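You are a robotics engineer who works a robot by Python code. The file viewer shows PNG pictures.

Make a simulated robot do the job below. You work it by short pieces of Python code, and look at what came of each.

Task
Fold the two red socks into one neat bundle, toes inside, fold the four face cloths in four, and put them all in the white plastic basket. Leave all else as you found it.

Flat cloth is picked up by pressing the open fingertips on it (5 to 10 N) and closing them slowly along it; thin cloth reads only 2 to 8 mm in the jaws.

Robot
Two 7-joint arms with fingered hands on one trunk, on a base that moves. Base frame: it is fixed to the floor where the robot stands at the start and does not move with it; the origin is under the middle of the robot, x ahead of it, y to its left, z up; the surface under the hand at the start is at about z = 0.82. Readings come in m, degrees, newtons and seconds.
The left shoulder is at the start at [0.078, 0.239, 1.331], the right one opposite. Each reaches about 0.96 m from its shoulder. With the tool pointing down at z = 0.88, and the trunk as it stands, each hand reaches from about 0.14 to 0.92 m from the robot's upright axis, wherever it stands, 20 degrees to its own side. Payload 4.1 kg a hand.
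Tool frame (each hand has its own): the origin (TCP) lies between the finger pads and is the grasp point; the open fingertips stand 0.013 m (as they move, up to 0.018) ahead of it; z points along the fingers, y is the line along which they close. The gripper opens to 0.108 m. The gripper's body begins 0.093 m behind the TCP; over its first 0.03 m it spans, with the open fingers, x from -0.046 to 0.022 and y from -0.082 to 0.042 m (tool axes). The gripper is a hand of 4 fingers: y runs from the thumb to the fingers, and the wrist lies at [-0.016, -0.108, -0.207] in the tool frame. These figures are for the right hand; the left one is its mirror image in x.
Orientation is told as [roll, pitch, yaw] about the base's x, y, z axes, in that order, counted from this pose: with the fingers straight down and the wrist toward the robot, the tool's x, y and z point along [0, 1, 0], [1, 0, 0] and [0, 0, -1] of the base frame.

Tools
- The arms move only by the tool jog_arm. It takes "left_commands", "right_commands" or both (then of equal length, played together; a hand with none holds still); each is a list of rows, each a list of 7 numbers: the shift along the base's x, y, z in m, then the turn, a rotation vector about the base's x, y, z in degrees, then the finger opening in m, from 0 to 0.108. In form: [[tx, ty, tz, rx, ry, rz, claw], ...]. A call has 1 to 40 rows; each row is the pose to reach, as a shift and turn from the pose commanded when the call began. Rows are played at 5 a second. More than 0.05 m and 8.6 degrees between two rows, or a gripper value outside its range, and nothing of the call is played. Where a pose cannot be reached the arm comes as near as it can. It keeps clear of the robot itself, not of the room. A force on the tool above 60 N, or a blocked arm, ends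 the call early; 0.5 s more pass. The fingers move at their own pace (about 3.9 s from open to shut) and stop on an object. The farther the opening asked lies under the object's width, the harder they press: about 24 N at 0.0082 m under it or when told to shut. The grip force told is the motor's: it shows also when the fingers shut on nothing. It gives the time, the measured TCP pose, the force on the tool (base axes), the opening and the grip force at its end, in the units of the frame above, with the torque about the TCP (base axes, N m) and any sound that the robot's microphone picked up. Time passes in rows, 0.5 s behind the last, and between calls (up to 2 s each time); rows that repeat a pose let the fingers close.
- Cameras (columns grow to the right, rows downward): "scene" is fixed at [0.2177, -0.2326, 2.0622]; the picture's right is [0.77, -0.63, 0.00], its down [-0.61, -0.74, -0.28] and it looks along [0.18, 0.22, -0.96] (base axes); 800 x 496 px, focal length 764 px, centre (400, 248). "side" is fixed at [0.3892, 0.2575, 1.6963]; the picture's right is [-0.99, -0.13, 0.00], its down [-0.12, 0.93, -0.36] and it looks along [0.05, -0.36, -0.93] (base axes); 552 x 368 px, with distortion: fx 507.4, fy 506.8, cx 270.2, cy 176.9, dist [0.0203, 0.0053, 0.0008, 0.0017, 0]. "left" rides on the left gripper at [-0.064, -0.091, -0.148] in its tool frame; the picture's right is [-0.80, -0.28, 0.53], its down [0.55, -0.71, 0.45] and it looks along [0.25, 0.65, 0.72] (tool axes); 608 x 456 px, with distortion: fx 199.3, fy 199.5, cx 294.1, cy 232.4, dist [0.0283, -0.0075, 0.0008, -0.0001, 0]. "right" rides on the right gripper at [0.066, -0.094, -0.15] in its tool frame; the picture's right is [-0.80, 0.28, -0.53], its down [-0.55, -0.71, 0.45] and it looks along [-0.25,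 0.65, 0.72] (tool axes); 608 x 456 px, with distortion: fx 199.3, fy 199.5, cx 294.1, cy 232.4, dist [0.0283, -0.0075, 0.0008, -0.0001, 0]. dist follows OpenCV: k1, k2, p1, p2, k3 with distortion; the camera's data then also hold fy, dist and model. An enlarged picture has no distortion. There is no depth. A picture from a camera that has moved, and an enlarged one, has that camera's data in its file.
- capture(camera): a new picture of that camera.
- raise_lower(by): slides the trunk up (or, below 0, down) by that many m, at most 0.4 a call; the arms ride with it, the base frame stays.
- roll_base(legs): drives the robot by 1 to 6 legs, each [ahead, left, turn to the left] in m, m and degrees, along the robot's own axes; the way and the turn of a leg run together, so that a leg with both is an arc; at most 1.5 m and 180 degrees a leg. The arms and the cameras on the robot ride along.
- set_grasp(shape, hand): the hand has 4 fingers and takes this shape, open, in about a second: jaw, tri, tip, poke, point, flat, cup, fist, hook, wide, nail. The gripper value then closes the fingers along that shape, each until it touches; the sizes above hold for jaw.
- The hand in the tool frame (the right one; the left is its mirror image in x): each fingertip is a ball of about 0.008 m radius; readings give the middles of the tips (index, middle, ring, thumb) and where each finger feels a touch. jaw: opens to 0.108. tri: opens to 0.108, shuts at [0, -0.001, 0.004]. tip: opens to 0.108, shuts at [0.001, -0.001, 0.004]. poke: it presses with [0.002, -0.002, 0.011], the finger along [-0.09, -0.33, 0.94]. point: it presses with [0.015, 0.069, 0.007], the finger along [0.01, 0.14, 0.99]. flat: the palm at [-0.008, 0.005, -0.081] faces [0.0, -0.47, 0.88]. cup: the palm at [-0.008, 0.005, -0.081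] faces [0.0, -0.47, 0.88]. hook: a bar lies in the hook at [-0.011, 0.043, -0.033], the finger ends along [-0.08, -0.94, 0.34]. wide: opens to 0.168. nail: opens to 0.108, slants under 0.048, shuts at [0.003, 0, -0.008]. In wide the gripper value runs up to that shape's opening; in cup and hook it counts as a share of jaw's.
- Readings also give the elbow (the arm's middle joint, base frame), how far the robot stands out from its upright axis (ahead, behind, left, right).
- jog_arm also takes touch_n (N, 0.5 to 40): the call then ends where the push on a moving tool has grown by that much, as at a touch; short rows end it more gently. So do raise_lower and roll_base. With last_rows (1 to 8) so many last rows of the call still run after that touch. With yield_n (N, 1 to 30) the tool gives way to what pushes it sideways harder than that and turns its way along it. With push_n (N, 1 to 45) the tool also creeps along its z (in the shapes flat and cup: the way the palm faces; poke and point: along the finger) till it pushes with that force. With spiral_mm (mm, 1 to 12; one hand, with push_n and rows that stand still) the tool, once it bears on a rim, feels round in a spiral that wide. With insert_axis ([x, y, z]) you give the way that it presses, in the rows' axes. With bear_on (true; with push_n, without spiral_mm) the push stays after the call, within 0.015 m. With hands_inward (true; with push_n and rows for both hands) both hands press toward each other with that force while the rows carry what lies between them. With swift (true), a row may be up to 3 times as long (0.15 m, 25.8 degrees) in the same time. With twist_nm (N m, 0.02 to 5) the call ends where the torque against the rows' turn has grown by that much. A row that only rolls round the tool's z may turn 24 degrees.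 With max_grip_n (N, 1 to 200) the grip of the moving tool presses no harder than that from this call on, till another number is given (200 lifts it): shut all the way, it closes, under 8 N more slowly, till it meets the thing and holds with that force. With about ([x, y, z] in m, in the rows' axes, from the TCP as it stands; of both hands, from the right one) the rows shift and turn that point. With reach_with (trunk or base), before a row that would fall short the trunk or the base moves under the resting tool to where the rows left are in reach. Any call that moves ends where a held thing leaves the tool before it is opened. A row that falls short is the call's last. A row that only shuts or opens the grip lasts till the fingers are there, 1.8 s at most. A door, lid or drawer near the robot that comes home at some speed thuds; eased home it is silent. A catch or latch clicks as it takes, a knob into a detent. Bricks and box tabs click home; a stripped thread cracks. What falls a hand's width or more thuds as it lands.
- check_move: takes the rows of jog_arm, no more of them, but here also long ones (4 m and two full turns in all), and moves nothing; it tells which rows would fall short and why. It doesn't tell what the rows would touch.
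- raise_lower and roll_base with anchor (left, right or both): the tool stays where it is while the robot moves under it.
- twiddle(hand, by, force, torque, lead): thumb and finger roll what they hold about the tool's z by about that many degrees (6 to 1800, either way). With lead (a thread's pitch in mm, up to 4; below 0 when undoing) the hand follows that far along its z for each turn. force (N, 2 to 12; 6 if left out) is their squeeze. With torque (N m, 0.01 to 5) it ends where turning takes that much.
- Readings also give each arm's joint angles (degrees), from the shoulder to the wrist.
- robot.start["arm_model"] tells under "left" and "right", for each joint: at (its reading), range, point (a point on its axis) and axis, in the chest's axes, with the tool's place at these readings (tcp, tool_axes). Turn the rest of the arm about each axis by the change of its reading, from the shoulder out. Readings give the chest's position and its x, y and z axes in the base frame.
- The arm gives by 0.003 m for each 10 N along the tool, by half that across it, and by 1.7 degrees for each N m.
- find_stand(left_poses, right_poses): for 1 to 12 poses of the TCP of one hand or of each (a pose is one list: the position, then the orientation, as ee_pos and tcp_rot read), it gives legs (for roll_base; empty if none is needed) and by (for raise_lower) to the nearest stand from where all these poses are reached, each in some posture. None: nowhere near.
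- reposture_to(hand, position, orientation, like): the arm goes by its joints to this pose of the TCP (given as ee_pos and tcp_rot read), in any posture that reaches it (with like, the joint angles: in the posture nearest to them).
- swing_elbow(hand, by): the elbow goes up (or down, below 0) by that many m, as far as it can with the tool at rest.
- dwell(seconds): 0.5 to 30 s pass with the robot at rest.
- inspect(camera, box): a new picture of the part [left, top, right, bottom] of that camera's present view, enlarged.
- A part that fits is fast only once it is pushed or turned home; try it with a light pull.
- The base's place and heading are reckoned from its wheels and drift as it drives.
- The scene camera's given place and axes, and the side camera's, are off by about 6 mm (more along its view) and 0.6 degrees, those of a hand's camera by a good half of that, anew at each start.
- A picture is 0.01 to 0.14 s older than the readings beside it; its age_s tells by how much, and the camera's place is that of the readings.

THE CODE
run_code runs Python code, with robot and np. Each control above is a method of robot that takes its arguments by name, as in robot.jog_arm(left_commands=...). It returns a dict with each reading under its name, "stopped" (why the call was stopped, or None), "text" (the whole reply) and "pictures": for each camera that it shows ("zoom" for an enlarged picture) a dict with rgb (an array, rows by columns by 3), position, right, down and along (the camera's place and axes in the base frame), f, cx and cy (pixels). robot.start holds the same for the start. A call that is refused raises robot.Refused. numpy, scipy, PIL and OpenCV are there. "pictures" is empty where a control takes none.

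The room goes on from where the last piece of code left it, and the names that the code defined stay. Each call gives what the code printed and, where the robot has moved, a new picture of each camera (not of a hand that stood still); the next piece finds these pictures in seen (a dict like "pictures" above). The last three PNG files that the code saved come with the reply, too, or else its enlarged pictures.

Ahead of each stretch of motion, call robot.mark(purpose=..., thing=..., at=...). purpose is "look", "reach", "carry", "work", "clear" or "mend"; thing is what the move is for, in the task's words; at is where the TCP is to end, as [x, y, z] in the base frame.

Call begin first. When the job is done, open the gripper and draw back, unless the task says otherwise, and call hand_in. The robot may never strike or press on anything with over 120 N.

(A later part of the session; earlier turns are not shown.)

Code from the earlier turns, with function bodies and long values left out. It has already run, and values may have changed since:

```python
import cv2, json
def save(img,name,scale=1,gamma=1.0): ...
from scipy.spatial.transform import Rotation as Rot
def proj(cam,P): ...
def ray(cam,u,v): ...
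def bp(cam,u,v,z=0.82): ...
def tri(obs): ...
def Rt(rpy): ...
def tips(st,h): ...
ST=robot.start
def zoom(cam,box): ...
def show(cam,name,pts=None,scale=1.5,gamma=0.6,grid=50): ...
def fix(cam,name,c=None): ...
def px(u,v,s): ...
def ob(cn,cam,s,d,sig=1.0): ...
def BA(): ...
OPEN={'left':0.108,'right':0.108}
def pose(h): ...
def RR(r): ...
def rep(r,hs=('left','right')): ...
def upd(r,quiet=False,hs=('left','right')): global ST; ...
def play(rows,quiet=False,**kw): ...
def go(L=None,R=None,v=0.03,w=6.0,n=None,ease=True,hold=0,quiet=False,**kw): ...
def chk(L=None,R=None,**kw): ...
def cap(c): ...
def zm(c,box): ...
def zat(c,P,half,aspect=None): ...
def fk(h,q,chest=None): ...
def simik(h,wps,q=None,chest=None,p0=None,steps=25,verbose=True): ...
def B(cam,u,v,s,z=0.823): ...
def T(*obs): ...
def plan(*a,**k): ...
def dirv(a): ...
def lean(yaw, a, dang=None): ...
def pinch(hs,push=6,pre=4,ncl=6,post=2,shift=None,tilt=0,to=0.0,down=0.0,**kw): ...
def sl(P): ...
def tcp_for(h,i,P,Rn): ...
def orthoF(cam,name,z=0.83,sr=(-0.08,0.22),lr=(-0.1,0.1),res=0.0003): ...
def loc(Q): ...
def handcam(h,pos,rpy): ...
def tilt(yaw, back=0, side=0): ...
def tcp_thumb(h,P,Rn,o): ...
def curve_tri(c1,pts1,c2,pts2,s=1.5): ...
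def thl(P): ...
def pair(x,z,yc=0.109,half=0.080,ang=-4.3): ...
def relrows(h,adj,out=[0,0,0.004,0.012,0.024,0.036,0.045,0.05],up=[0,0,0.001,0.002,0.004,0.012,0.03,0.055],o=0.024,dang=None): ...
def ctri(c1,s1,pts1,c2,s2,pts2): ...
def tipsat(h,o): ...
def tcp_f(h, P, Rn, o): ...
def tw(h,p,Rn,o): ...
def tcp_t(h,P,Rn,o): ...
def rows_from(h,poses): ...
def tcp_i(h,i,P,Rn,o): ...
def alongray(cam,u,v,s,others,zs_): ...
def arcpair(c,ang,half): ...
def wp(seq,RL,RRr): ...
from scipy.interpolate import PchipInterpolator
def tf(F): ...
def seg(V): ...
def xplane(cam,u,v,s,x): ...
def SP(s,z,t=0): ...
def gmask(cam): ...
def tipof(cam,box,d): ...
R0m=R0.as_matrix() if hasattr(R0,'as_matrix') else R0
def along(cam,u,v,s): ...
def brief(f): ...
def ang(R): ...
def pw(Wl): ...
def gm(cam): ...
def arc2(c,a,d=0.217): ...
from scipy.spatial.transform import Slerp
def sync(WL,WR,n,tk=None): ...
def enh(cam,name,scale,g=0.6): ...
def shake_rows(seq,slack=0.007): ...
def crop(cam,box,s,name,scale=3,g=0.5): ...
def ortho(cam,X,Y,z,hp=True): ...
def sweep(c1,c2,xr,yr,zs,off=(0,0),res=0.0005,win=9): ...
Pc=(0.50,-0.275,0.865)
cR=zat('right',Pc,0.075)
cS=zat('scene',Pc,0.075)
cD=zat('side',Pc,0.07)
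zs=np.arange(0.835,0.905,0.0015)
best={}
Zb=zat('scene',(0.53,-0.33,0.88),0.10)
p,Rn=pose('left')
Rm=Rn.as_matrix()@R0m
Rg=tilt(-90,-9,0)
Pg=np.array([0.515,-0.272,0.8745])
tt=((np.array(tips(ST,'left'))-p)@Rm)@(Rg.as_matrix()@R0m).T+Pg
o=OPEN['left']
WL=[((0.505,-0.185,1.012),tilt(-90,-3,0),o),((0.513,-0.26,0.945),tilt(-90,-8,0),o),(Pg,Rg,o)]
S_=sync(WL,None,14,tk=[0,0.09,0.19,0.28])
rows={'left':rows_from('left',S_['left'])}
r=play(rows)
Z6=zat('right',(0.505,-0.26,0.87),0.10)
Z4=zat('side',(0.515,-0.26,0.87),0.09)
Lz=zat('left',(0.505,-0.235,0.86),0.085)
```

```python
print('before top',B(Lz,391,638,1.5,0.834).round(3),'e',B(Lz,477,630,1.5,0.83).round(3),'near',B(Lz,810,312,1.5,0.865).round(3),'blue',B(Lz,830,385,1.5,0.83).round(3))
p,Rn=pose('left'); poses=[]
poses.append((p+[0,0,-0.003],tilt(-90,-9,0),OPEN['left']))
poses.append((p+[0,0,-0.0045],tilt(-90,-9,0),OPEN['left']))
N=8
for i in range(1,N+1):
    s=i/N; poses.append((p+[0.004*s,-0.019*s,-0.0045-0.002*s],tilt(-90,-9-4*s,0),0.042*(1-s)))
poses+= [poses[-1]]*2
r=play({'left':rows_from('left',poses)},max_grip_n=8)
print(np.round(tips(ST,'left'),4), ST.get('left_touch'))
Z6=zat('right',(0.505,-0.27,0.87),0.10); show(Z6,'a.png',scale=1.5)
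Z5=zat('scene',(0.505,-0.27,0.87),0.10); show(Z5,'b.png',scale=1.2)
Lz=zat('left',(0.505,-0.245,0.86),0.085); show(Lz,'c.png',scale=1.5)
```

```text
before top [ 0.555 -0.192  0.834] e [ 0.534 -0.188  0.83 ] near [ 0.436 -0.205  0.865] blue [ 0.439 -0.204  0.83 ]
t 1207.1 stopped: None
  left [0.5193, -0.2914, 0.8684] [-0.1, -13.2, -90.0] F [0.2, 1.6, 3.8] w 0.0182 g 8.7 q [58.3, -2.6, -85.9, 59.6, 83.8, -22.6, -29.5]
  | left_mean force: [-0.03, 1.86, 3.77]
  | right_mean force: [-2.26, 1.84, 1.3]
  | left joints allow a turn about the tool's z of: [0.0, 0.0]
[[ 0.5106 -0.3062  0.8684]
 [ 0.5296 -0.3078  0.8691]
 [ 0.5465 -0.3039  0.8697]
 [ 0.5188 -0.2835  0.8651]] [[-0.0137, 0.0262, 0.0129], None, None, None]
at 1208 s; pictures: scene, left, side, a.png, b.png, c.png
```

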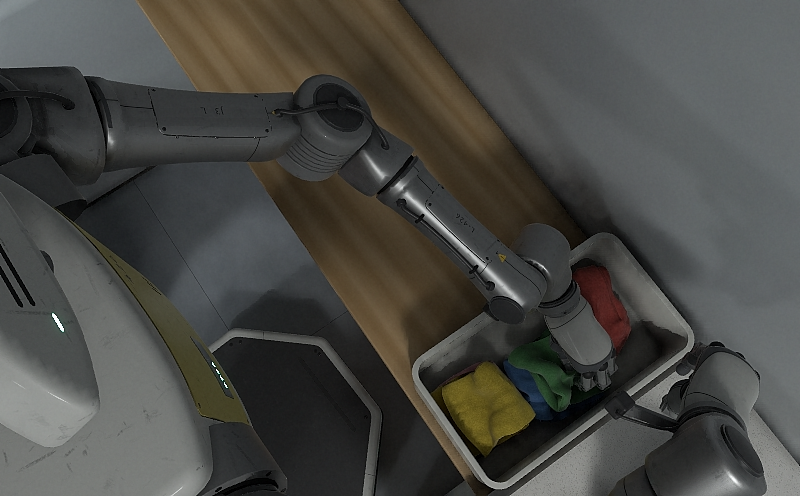

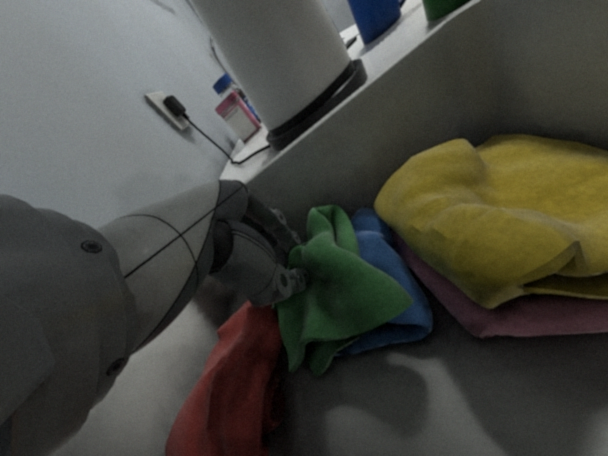

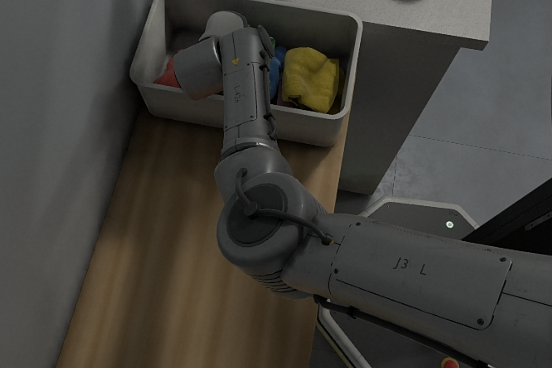

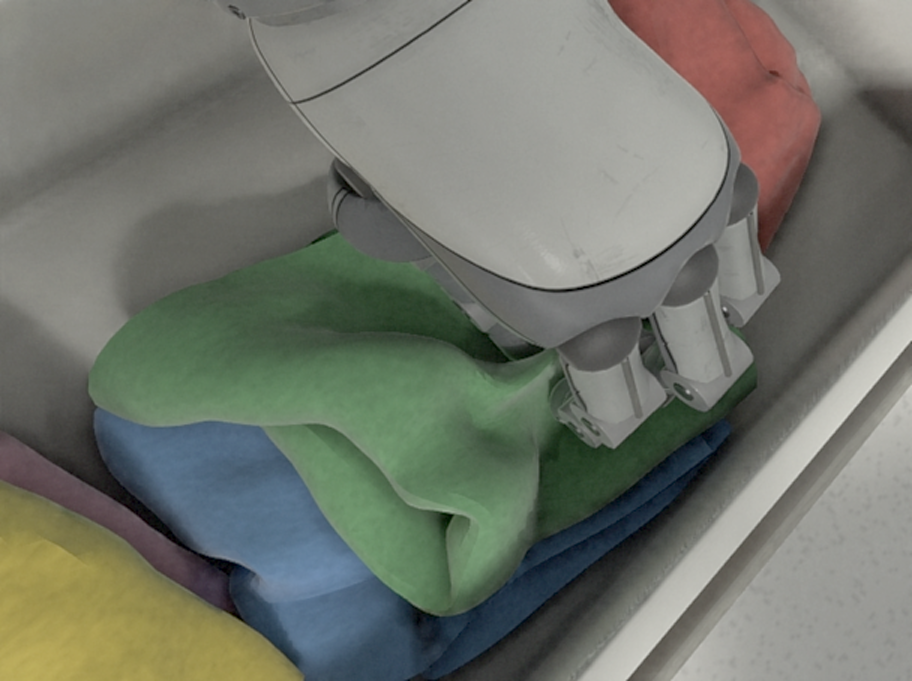

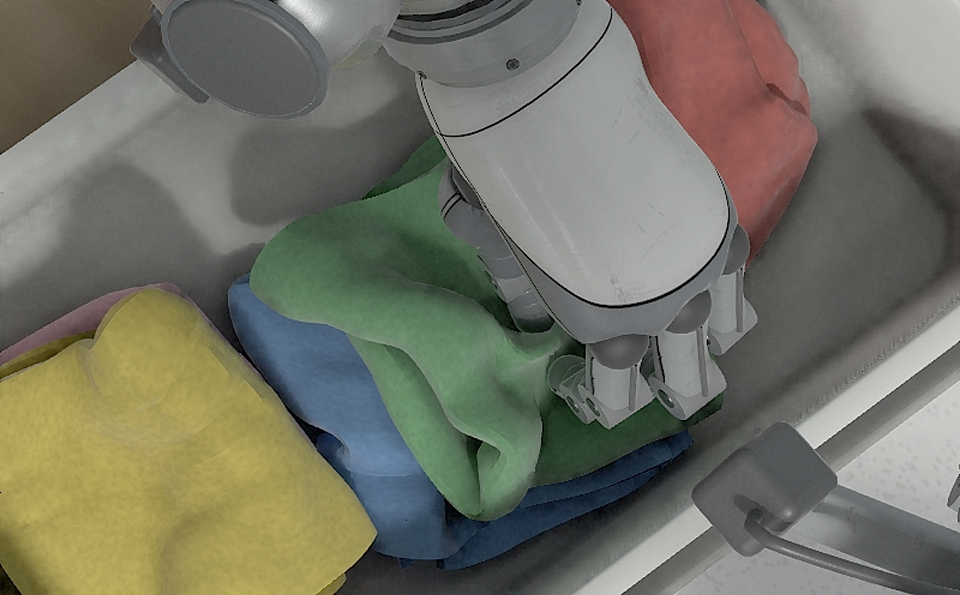

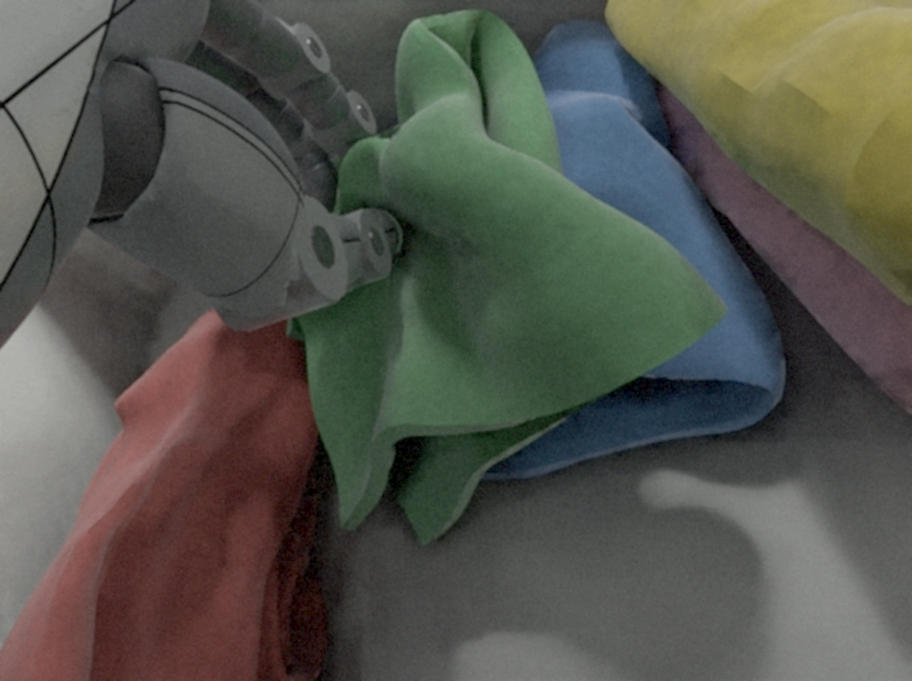

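```python
print('top',B(Lz,347,528,1.5,0.836).round(3),B(Lz,347,528,1.5,0.85).round(3),'e',B(Lz,425,543,1.5,0.83).round(3),'c',B(Lz,290,335,1.5,0.846).round(3))
print('near',T((Lz,725,310,1.5),(Z6,89,385,1.5),(Z5,250,278,1.2)))
print('blue nl',T((Lz,783,385,1.5),(Z6,95,415,1.5),(Z5,229,290,1.2)))
print('fold near',T((Lz,470,12,1.5),(Z6,450,613,1.5),(Z5,485,520,1.2)))
print('fold far',T((Z6,756,380,1.5),(Z5,724,405,1.2)))
print('blue fr',T((Z6,730,428,1.5),(Z5,693,438,1.2)),'blue nr',B(Z5,405,567,1.2,0.83),B(Z5,450,570,1.2,0.83))
Lz2=zat('left',(0.535,-0.235,0.84),0.05); enh(Lz2,'a.png',1.5,g=0.5)
Z4=zat('side',(0.515,-0.27,0.87),0.10); show(Z4,'b.png',scale=1.6)
Z7=zat('right',(0.52,-0.32,0.87),0.07); enh(Z7,'c.png',1.5,g=0.5)
```

```text
top [ 0.56  -0.229  0.836] [ 0.551 -0.223  0.85 ] e [ 0.541 -0.22   0.83 ] c [ 0.567 -0.286  0.846]
near (array([ 0.4492, -0.2167,  0.8766]), np.float64(3.9))
blue nl (array([ 0.4472, -0.215 ,  0.841 ]), np.float64(4.1))
fold near (array([ 0.4557, -0.3224,  0.8866]), np.float64(6.9))
fold far (array([ 0.5338, -0.3427,  0.911 ]), np.float64(2.0))
blue fr (array([ 0.5351, -0.3502,  0.8474]), np.float64(1.4)) blue nr [ 0.4333 -0.3225  0.83  ] [ 0.4446 -0.3328  0.83  ]
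at 1208 s; pictures: a.png, b.png, c.png
```

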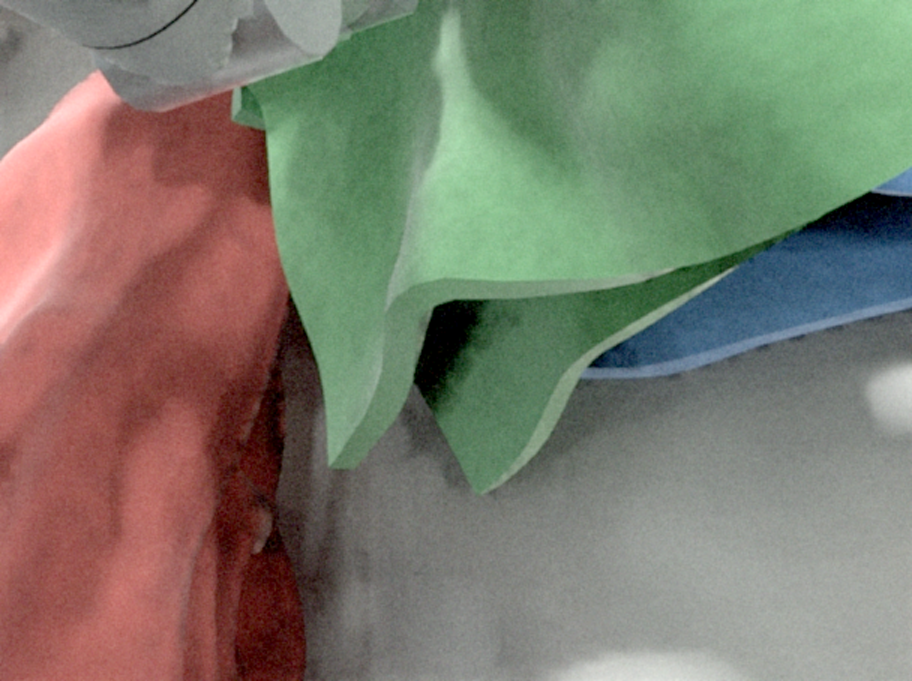

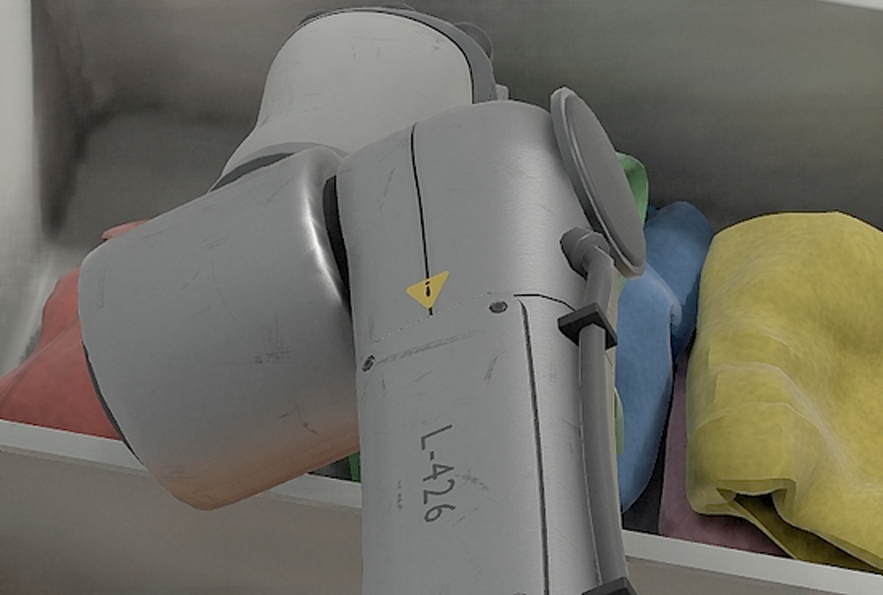

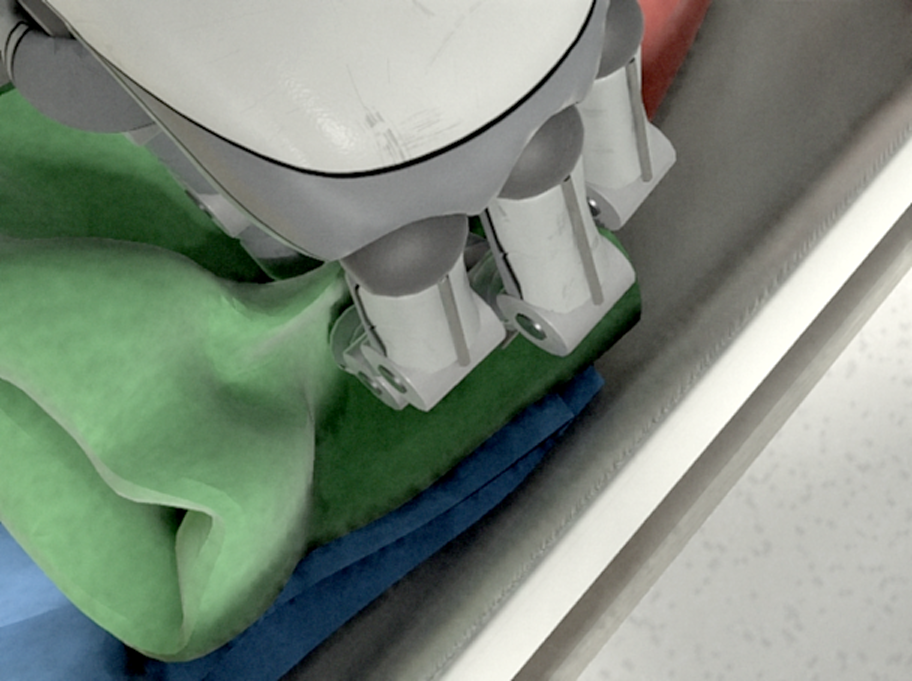

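```python
p,Rn=pose('left')
WL=[(p+[-0.003,0.042,-0.001],tilt(-90,-5,0),0.0)]
S_=sync(WL,None,8)
rows={'left':rows_from('left',S_['left'])}
r=robot.check_move(left_commands=rows['left'].tolist()); print(r['text'].split('\n')[0])
robot.mark(purpose='mend',thing='green face cloth',at=WL[0][0].round(3).tolist())
r=play(rows)
print(np.round(tips(ST,'left'),4))
Z6=zat('right',(0.505,-0.26,0.87),0.10); show(Z6,'a.png',scale=1.5)
Z5=zat('scene',(0.505,-0.26,0.87),0.10); show(Z5,'b.png',scale=1.2)
Lz=zat('left',(0.505,-0.225,0.86),0.085); show(Lz,'c.png',scale=1.5)
```

```text
every row is in reach
t 1209.8 stopped: None
  left [0.5162, -0.2495, 0.868] [0.0, -5.3, -89.9] F [0.6, -1.2, 1.7] w 0.0123 g 8.2 q [59.8, 2.4, -89.8, 68.1, 71.3, -27.6, -13.3]
  | left joints allow a turn about the tool's z of: [0.0, 0.0]
[[ 0.5086 -0.2639  0.8652]
 [ 0.5255 -0.2631  0.8666]
 [ 0.5439 -0.2593  0.8687]
 [ 0.5151 -0.2429  0.8652]]
at 1210 s; pictures: scene, left, side, a.png, b.png, c.png
```

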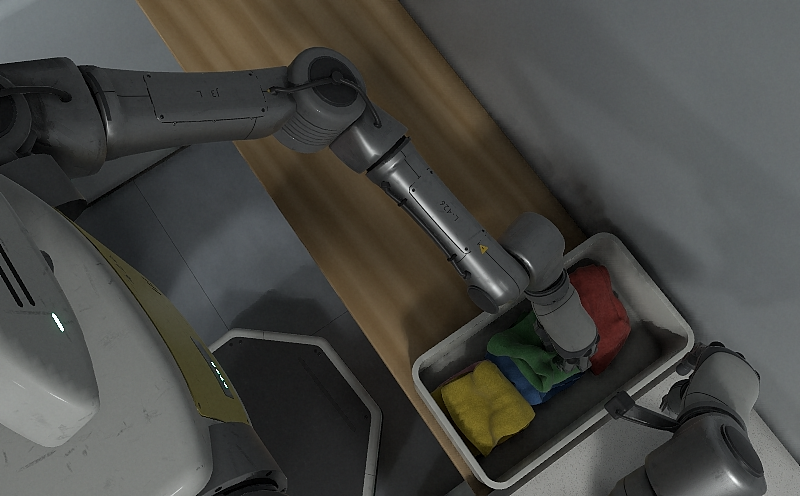

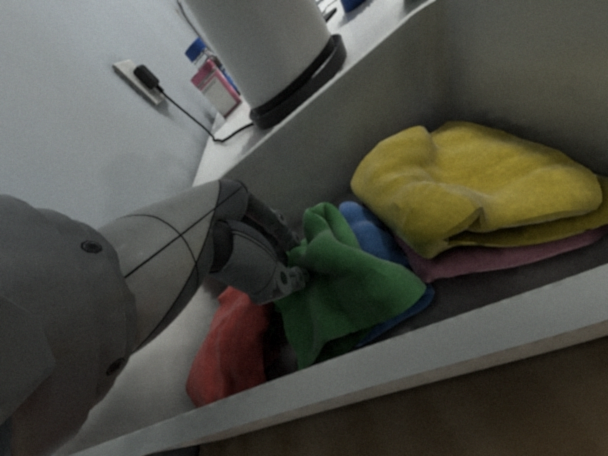

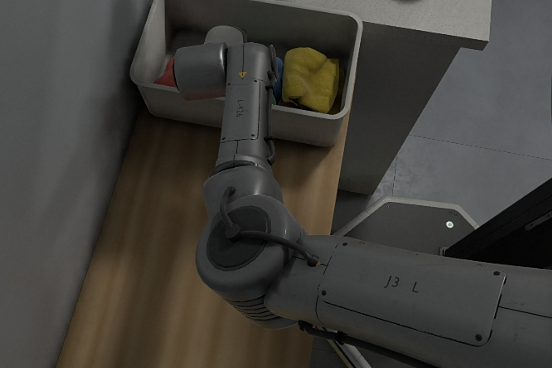

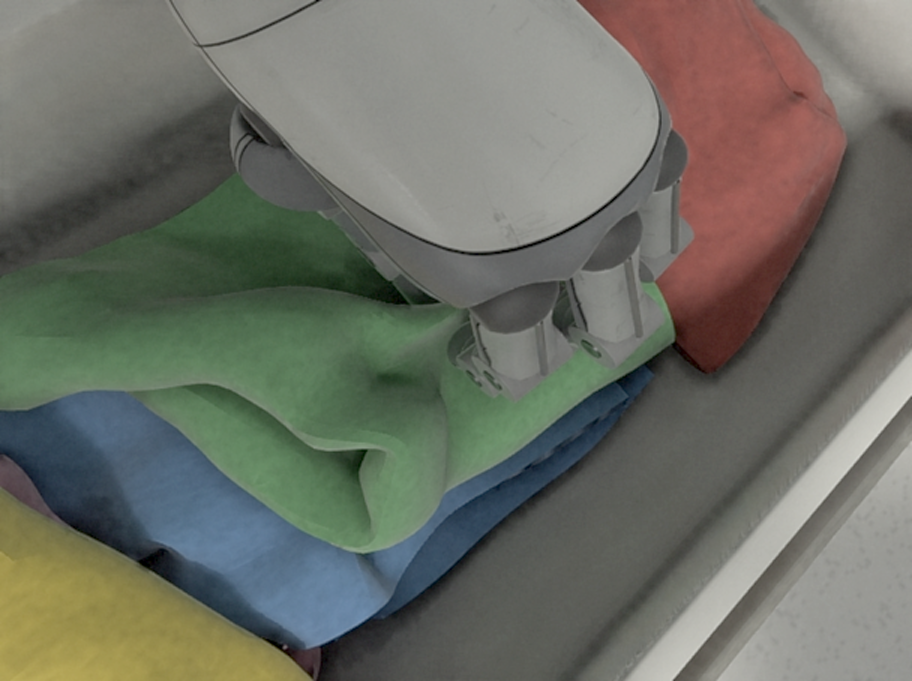

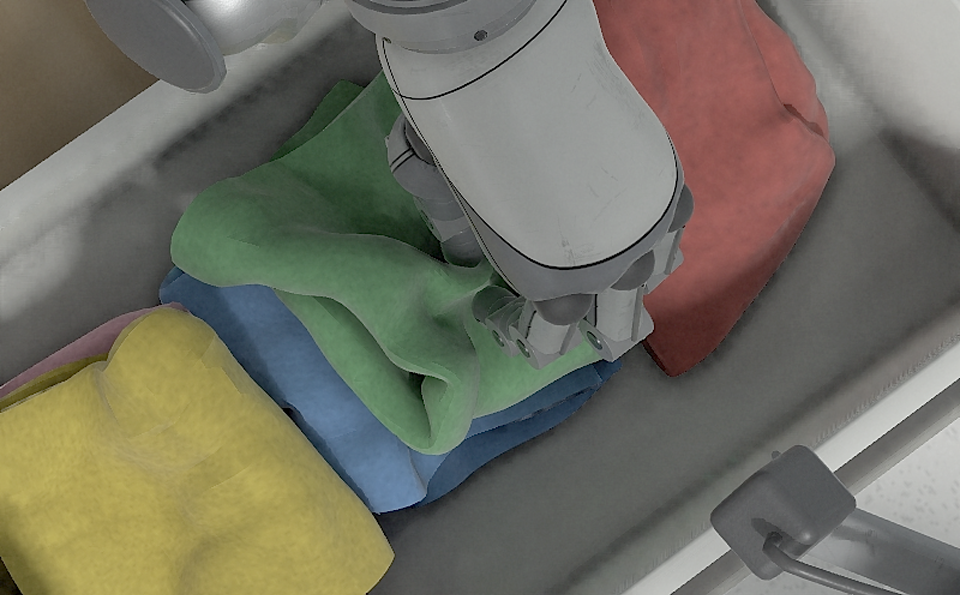

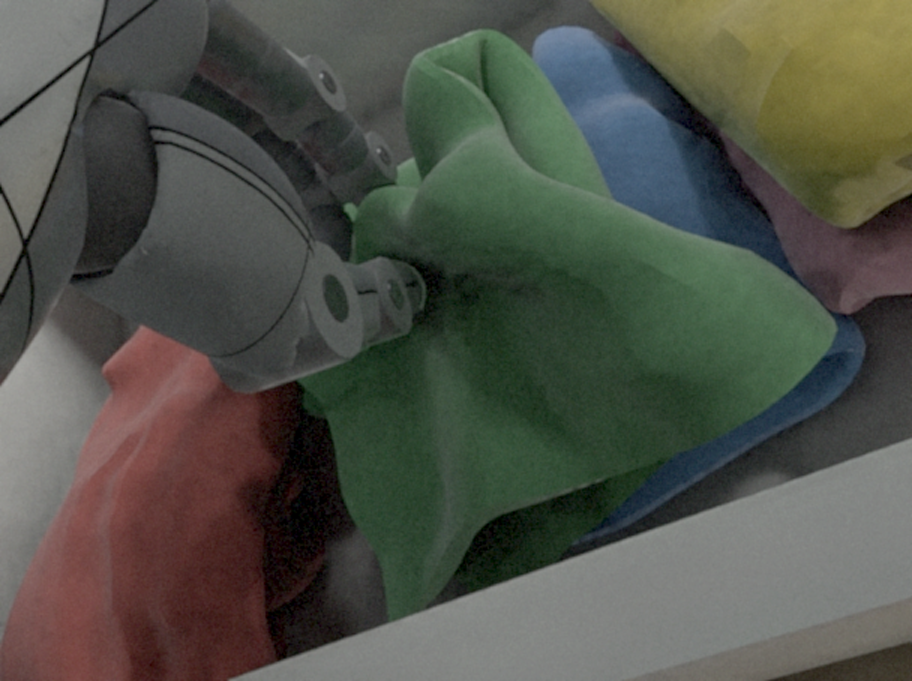

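```python
print('e',B(Z5,340,80,1.2,0.83).round(3),'c',B(Lz,305,408,1.5,0.846).round(3),'near',T((Lz,835,325,1.5),(Z5,171,250,1.2))[0].round(3),'blue nl',B(Z5,160,295,1.2,0.835).round(3),'blue fr',B(Z5,620,368,1.2,0.835).round(3))
p,Rn=pose('left')
WL=[(p+[0,-0.002,0.014],tilt(-90,-5,0),0.0),(p+[0.004,-0.022,0.021],tilt(-90,-7,0),0.0),(p+[0.008,-0.044,0.018],tilt(-90,-10,0),0.0)]
S_=sync(WL,None,10,tk=[0,0.018,0.04,0.063])
rows={'left':rows_from('left',S_['left'])}
r=robot.check_move(left_commands=rows['left'].tolist()); print(r['text'].split('\n')[0])
robot.mark(purpose='mend',thing='green face cloth',at=WL[-1][0].round(3).tolist())
r=play(rows)
print(np.round(tips(ST,'left'),4))
Z6=zat('right',(0.505,-0.26,0.87),0.10); show(Z6,'a.png',scale=1.5)
Z5=zat('scene',(0.505,-0.26,0.87),0.10); show(Z5,'b.png',scale=1.2)
Lz=zat('left',(0.505,-0.235,0.86),0.085); show(Lz,'c.png',scale=1.5)
```

```text
e [ 0.528 -0.172  0.83 ] c [ 0.562 -0.239  0.846] near [ 0.434 -0.183  0.878] blue nl [ 0.428 -0.19   0.835] blue fr [ 0.535 -0.309  0.835]
every row is in reach
t 1212.3 stopped: None
  left [0.5239, -0.2934, 0.8853] [-0.1, -9.5, -90.2] F [0.9, 1.3, 0.7] w 0.0095 g 8.3 q [61.7, -2.7, -87.3, 61.1, 80.3, -25.6, -22.0]
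  | left joints allow a turn about the tool's z of: [0.0, 0.0]
[[ 0.515  -0.3063  0.8836]
 [ 0.5335 -0.3066  0.8834]
 [ 0.5518 -0.3019  0.8856]
 [ 0.5228 -0.2871  0.882 ]]
at 1212 s; pictures: scene, left, side, a.png, b.png, c.png
```

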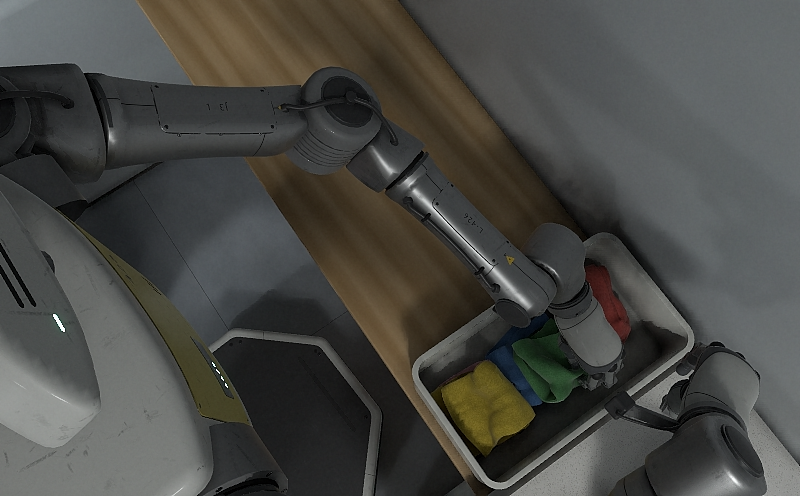

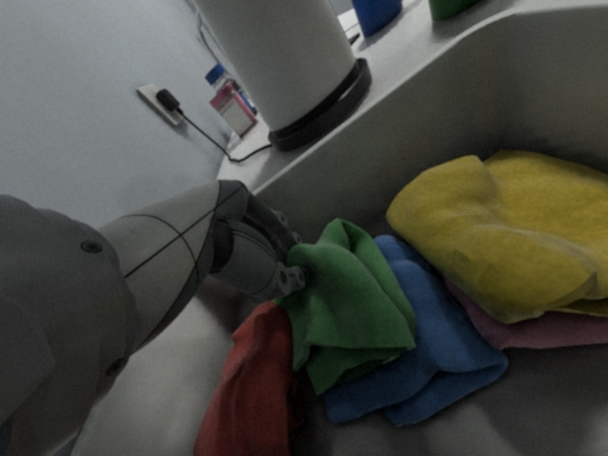

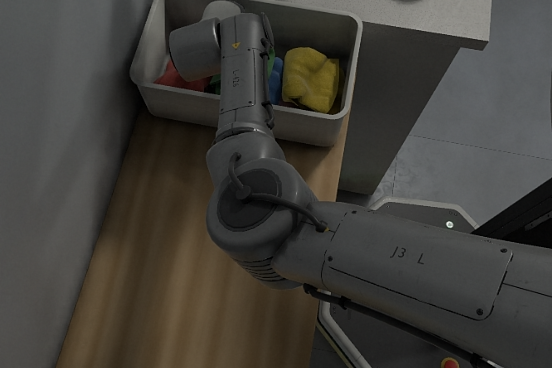

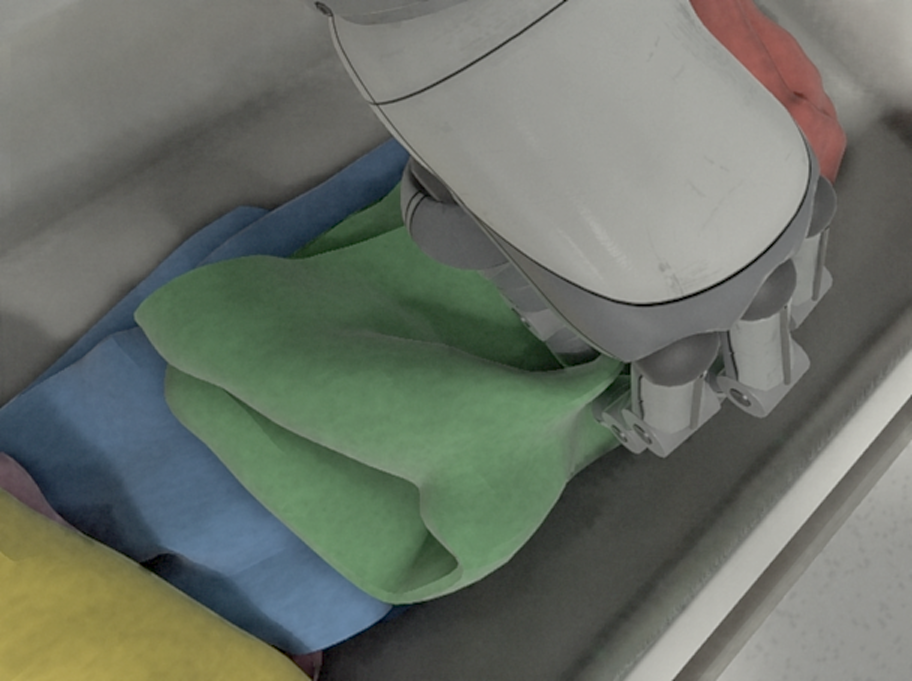

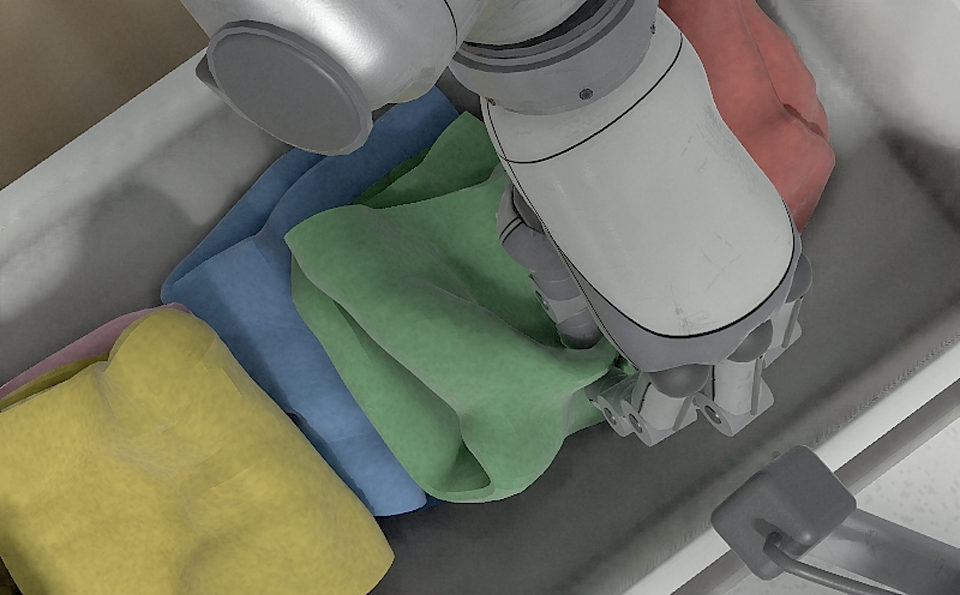

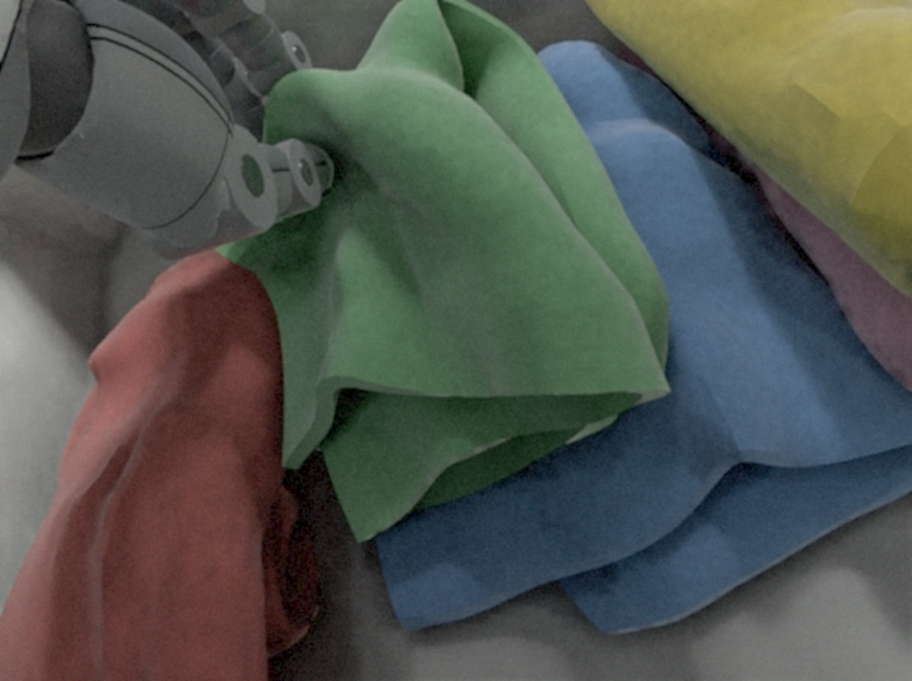

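```python
print('top',B(Lz,290,468,1.5,0.85).round(3),B(Lz,290,468,1.5,0.86).round(3))
print('e',T((Lz,363,542,1.5),(Z5,467,111,1.2)))
print('near top',T((Lz,668,392,1.5),(Z6,135,317,1.5),(Z5,285,237,1.2)))
print('bottom end edge',B(Lz,420,507,1.5,0.845).round(3),B(Lz,610,422,1.5,0.85).round(3),'bottom near edge',T((Lz,667,320,1.5),(Z6,167,400,1.5)))
print('fold near',T((Z6,420,601,1.5),(Z5,470,502,1.2)))
print('blue',T((Lz,410,628,1.5),(Z5,435,88,1.2)),T((Lz,610,633,1.5),(Z5,292,150,1.2)))
Lz2=zat('left',(0.53,-0.225,0.85),0.05); enh(Lz2,'a.png',1.5,g=0.5)
Z4=zat('side',(0.53,-0.26,0.87),0.08); show(Z4,'b.png',scale=1.6)
Z7=zat('right',(0.53,-0.32,0.87),0.06); enh(Z7,'c.png',1.5,g=0.5)
```

```text
top [ 0.565 -0.23   0.85 ] [ 0.559 -0.227  0.86 ]
e (array([ 0.5503, -0.2095,  0.8477]), np.float64(1.2))
near top (array([ 0.466 , -0.2039,  0.8839]), np.float64(5.7))
bottom end edge [ 0.534 -0.212  0.845] [ 0.483 -0.212  0.85 ] bottom near edge (array([ 0.4593, -0.2204,  0.8638]), np.float64(4.6))
fold near (array([ 0.4526, -0.3056,  0.8953]), np.float64(2.4))
blue (array([ 0.5533, -0.1952,  0.827 ]), np.float64(1.6)) (array([ 0.4925, -0.1814,  0.8714]), np.float64(12.5))
at 1212 s; pictures: a.png, b.png, c.png
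```

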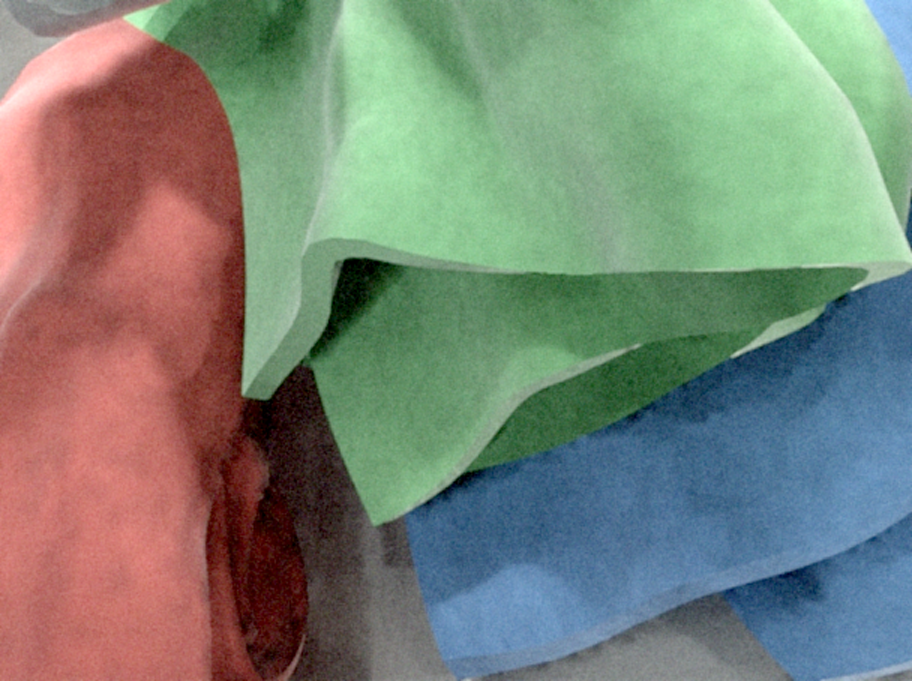

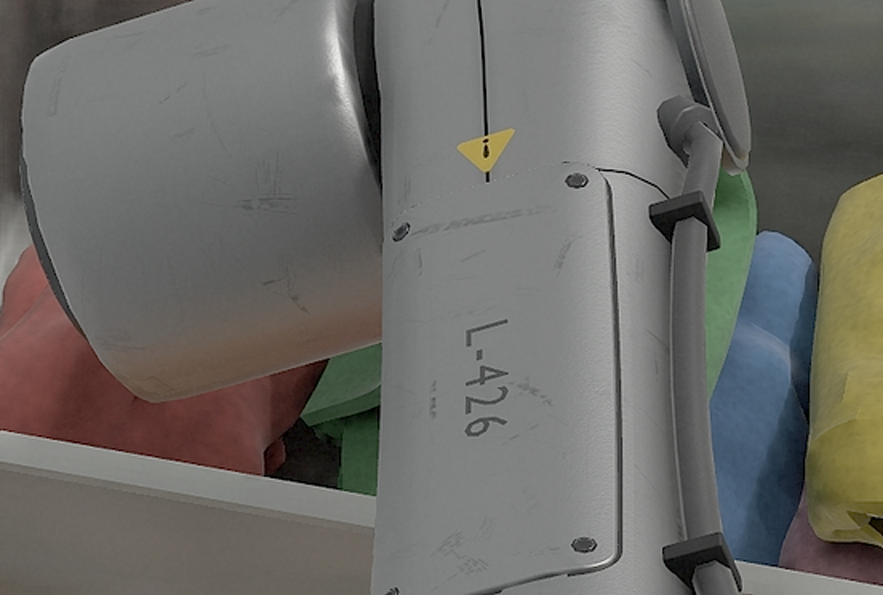

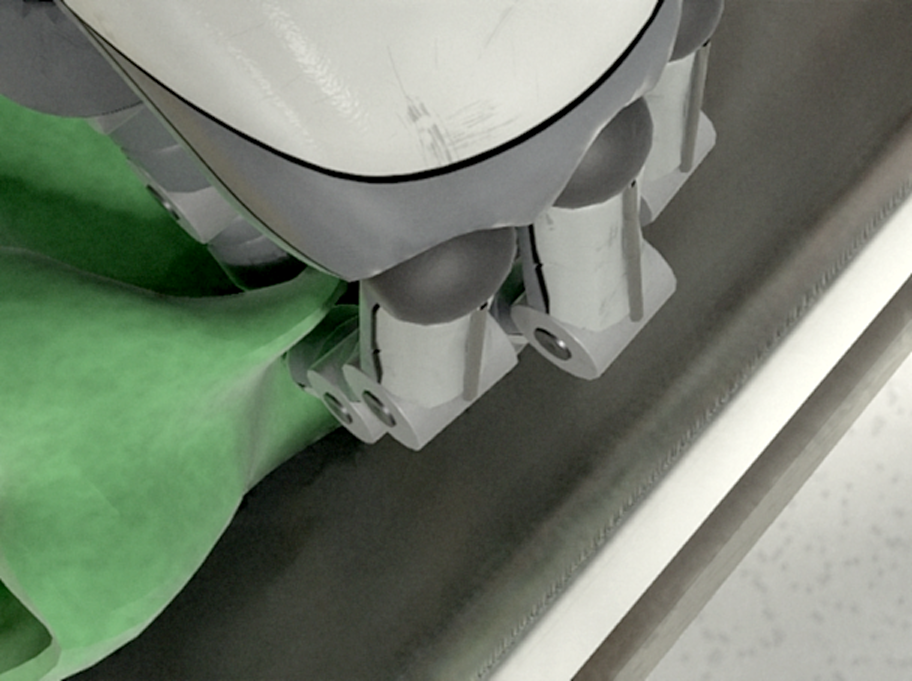

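```python
p,Rn=pose('left'); poses=[]
for dy,dz in [(0.001,-0.004),(0.002,-0.008),(0.003,-0.009),(0.004,-0.009),(0.005,-0.008)]:
    poses.append((p+[0,dy,dz],tilt(-90,-10,0),0.032))
poses[0]=(poses[0][0],poses[0][1],0.0)
way=[(p+[0,0.005,-0.008],tilt(-90,-10,0)),(p+[0,0.008,0.03],tilt(-90,-9,0)),((0.52,-0.265,0.985),tilt(-88,-6,0)),((0.505,-0.15,1.035),tilt(-72,-2,0)),((0.48,0.02,1.045),tilt(-45,0,0)),((0.46,0.17,1.045),tilt(-25,0,0))]
tk=np.array([0,0.06,0.15,0.27,0.41,0.54]); tk/=tk[-1]
f=PchipInterpolator(tk,np.array([np.array(w[0],float) for w in way])); sl=Slerp(tk,Rot.concatenate([w[1] for w in way]))
n=22; u=np.arange(1,n+1)/n; u=0.45*u+0.55*(3*u**2-2*u**3)
for x in u:
    P=f(x); poses.append((P,sl(min(x,1.0)),0.032 if P[2]<1.0 else 0.108))
rows={'left':rows_from('left',poses)}
Rr=np.zeros((len(poses),7)); Rr[:,6]=np.where(rows['left'][:,6]>0.1,0.108,OPEN['right']); rows['right']=Rr
d=np.diff(np.vstack([np.zeros(7),rows['left']]),axis=0); print(len(poses),np.linalg.norm(d[:,:3],axis=1).max(),np.linalg.norm(d[:,3:6],axis=1).max())
print(np.array([np.r_[q[0],q[2]] for q in poses]).round(3))
r=robot.check_move(left_commands=rows['left'].tolist(),right_commands=rows['right'].tolist()); print(r['text'].split('\n')[0])
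assert 'every row' in r['text']
robot.mark(purpose='clear',thing='green face cloth',at=[0.46,0.17,1.045])
r=play(rows,max_grip_n=200)
Z6=zat('right',(0.505,-0.255,0.87),0.10); show(Z6,'a.png',scale=1.5)
Z5=zat('scene',(0.505,-0.255,0.87),0.10); show(Z5,'b.png',scale=1.2)
Z4=zat('side',(0.505,-0.255,0.87),0.085); show(Z4,'c.png',scale=1.6)
```

```text
27 0.03861898126930921 6.044062371975641
[[ 0.524 -0.292  0.881  0.   ]
 [ 0.524 -0.291  0.877  0.032]
 [ 0.524 -0.29   0.876  0.032]
 [ 0.524 -0.289  0.876  0.032]
 [ 0.524 -0.288  0.877  0.032]
 [ 0.524 -0.288  0.885  0.032]
 [ 0.524 -0.288  0.895  0.032]
 [ 0.524 -0.286  0.907  0.032]
 [ 0.524 -0.284  0.923  0.032]
 [ 0.523 -0.281  0.943  0.032]
 [ 0.522 -0.274  0.965  0.032]
 [ 0.52  -0.266  0.984  0.032]
 [ 0.518 -0.249  1.     0.108]
 [ 0.514 -0.22   1.015  0.108]
 [ 0.51  -0.185  1.028  0.108]
 [ 0.505 -0.15   1.035  0.108]
 [ 0.5   -0.115  1.039  0.108]
 [ 0.494 -0.077  1.042  0.108]
 [ 0.489 -0.039  1.044  0.108]
 [ 0.483 -0.002  1.045  0.108]
 [ 0.478  0.031  1.045  0.108]
 [ 0.474  0.062  1.045  0.108]
 [ 0.47   0.09   1.045  0.108]
 [ 0.467  0.115  1.045  0.108]
 [ 0.464  0.137  1.045  0.108]
 [ 0.462  0.156  1.045  0.108]
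 [ 0.46   0.17   1.045  0.108]]
every row is in reach
t 1218.9 stopped: None
  left [0.4599, 0.1701, 1.0447] [-0.1, -0.2, -24.9] F [0.9, -1.5, 0.6] w 0.1039 g 0.0 q [32.2, 62.6, -68.3, 141.4, 16.2, -68.4, 65.5]
  right [0.53, -0.3697, 1.1501] [0.4, -0.2, 10.0] F [-1.4, 1.0, 1.0] w 0.1053 g 0.0 q [91.9, 96.4, -123.8, 133.4, 29.7, -33.3, 80.0]
  | left joints allow a turn about the tool's z of: [290.0, -50.0]
  | right joints allow a turn about the tool's z of: [110.0, -20.0]
at 1219 s; pictures: scene, right, left, side, a.png, b.png, c.png
```

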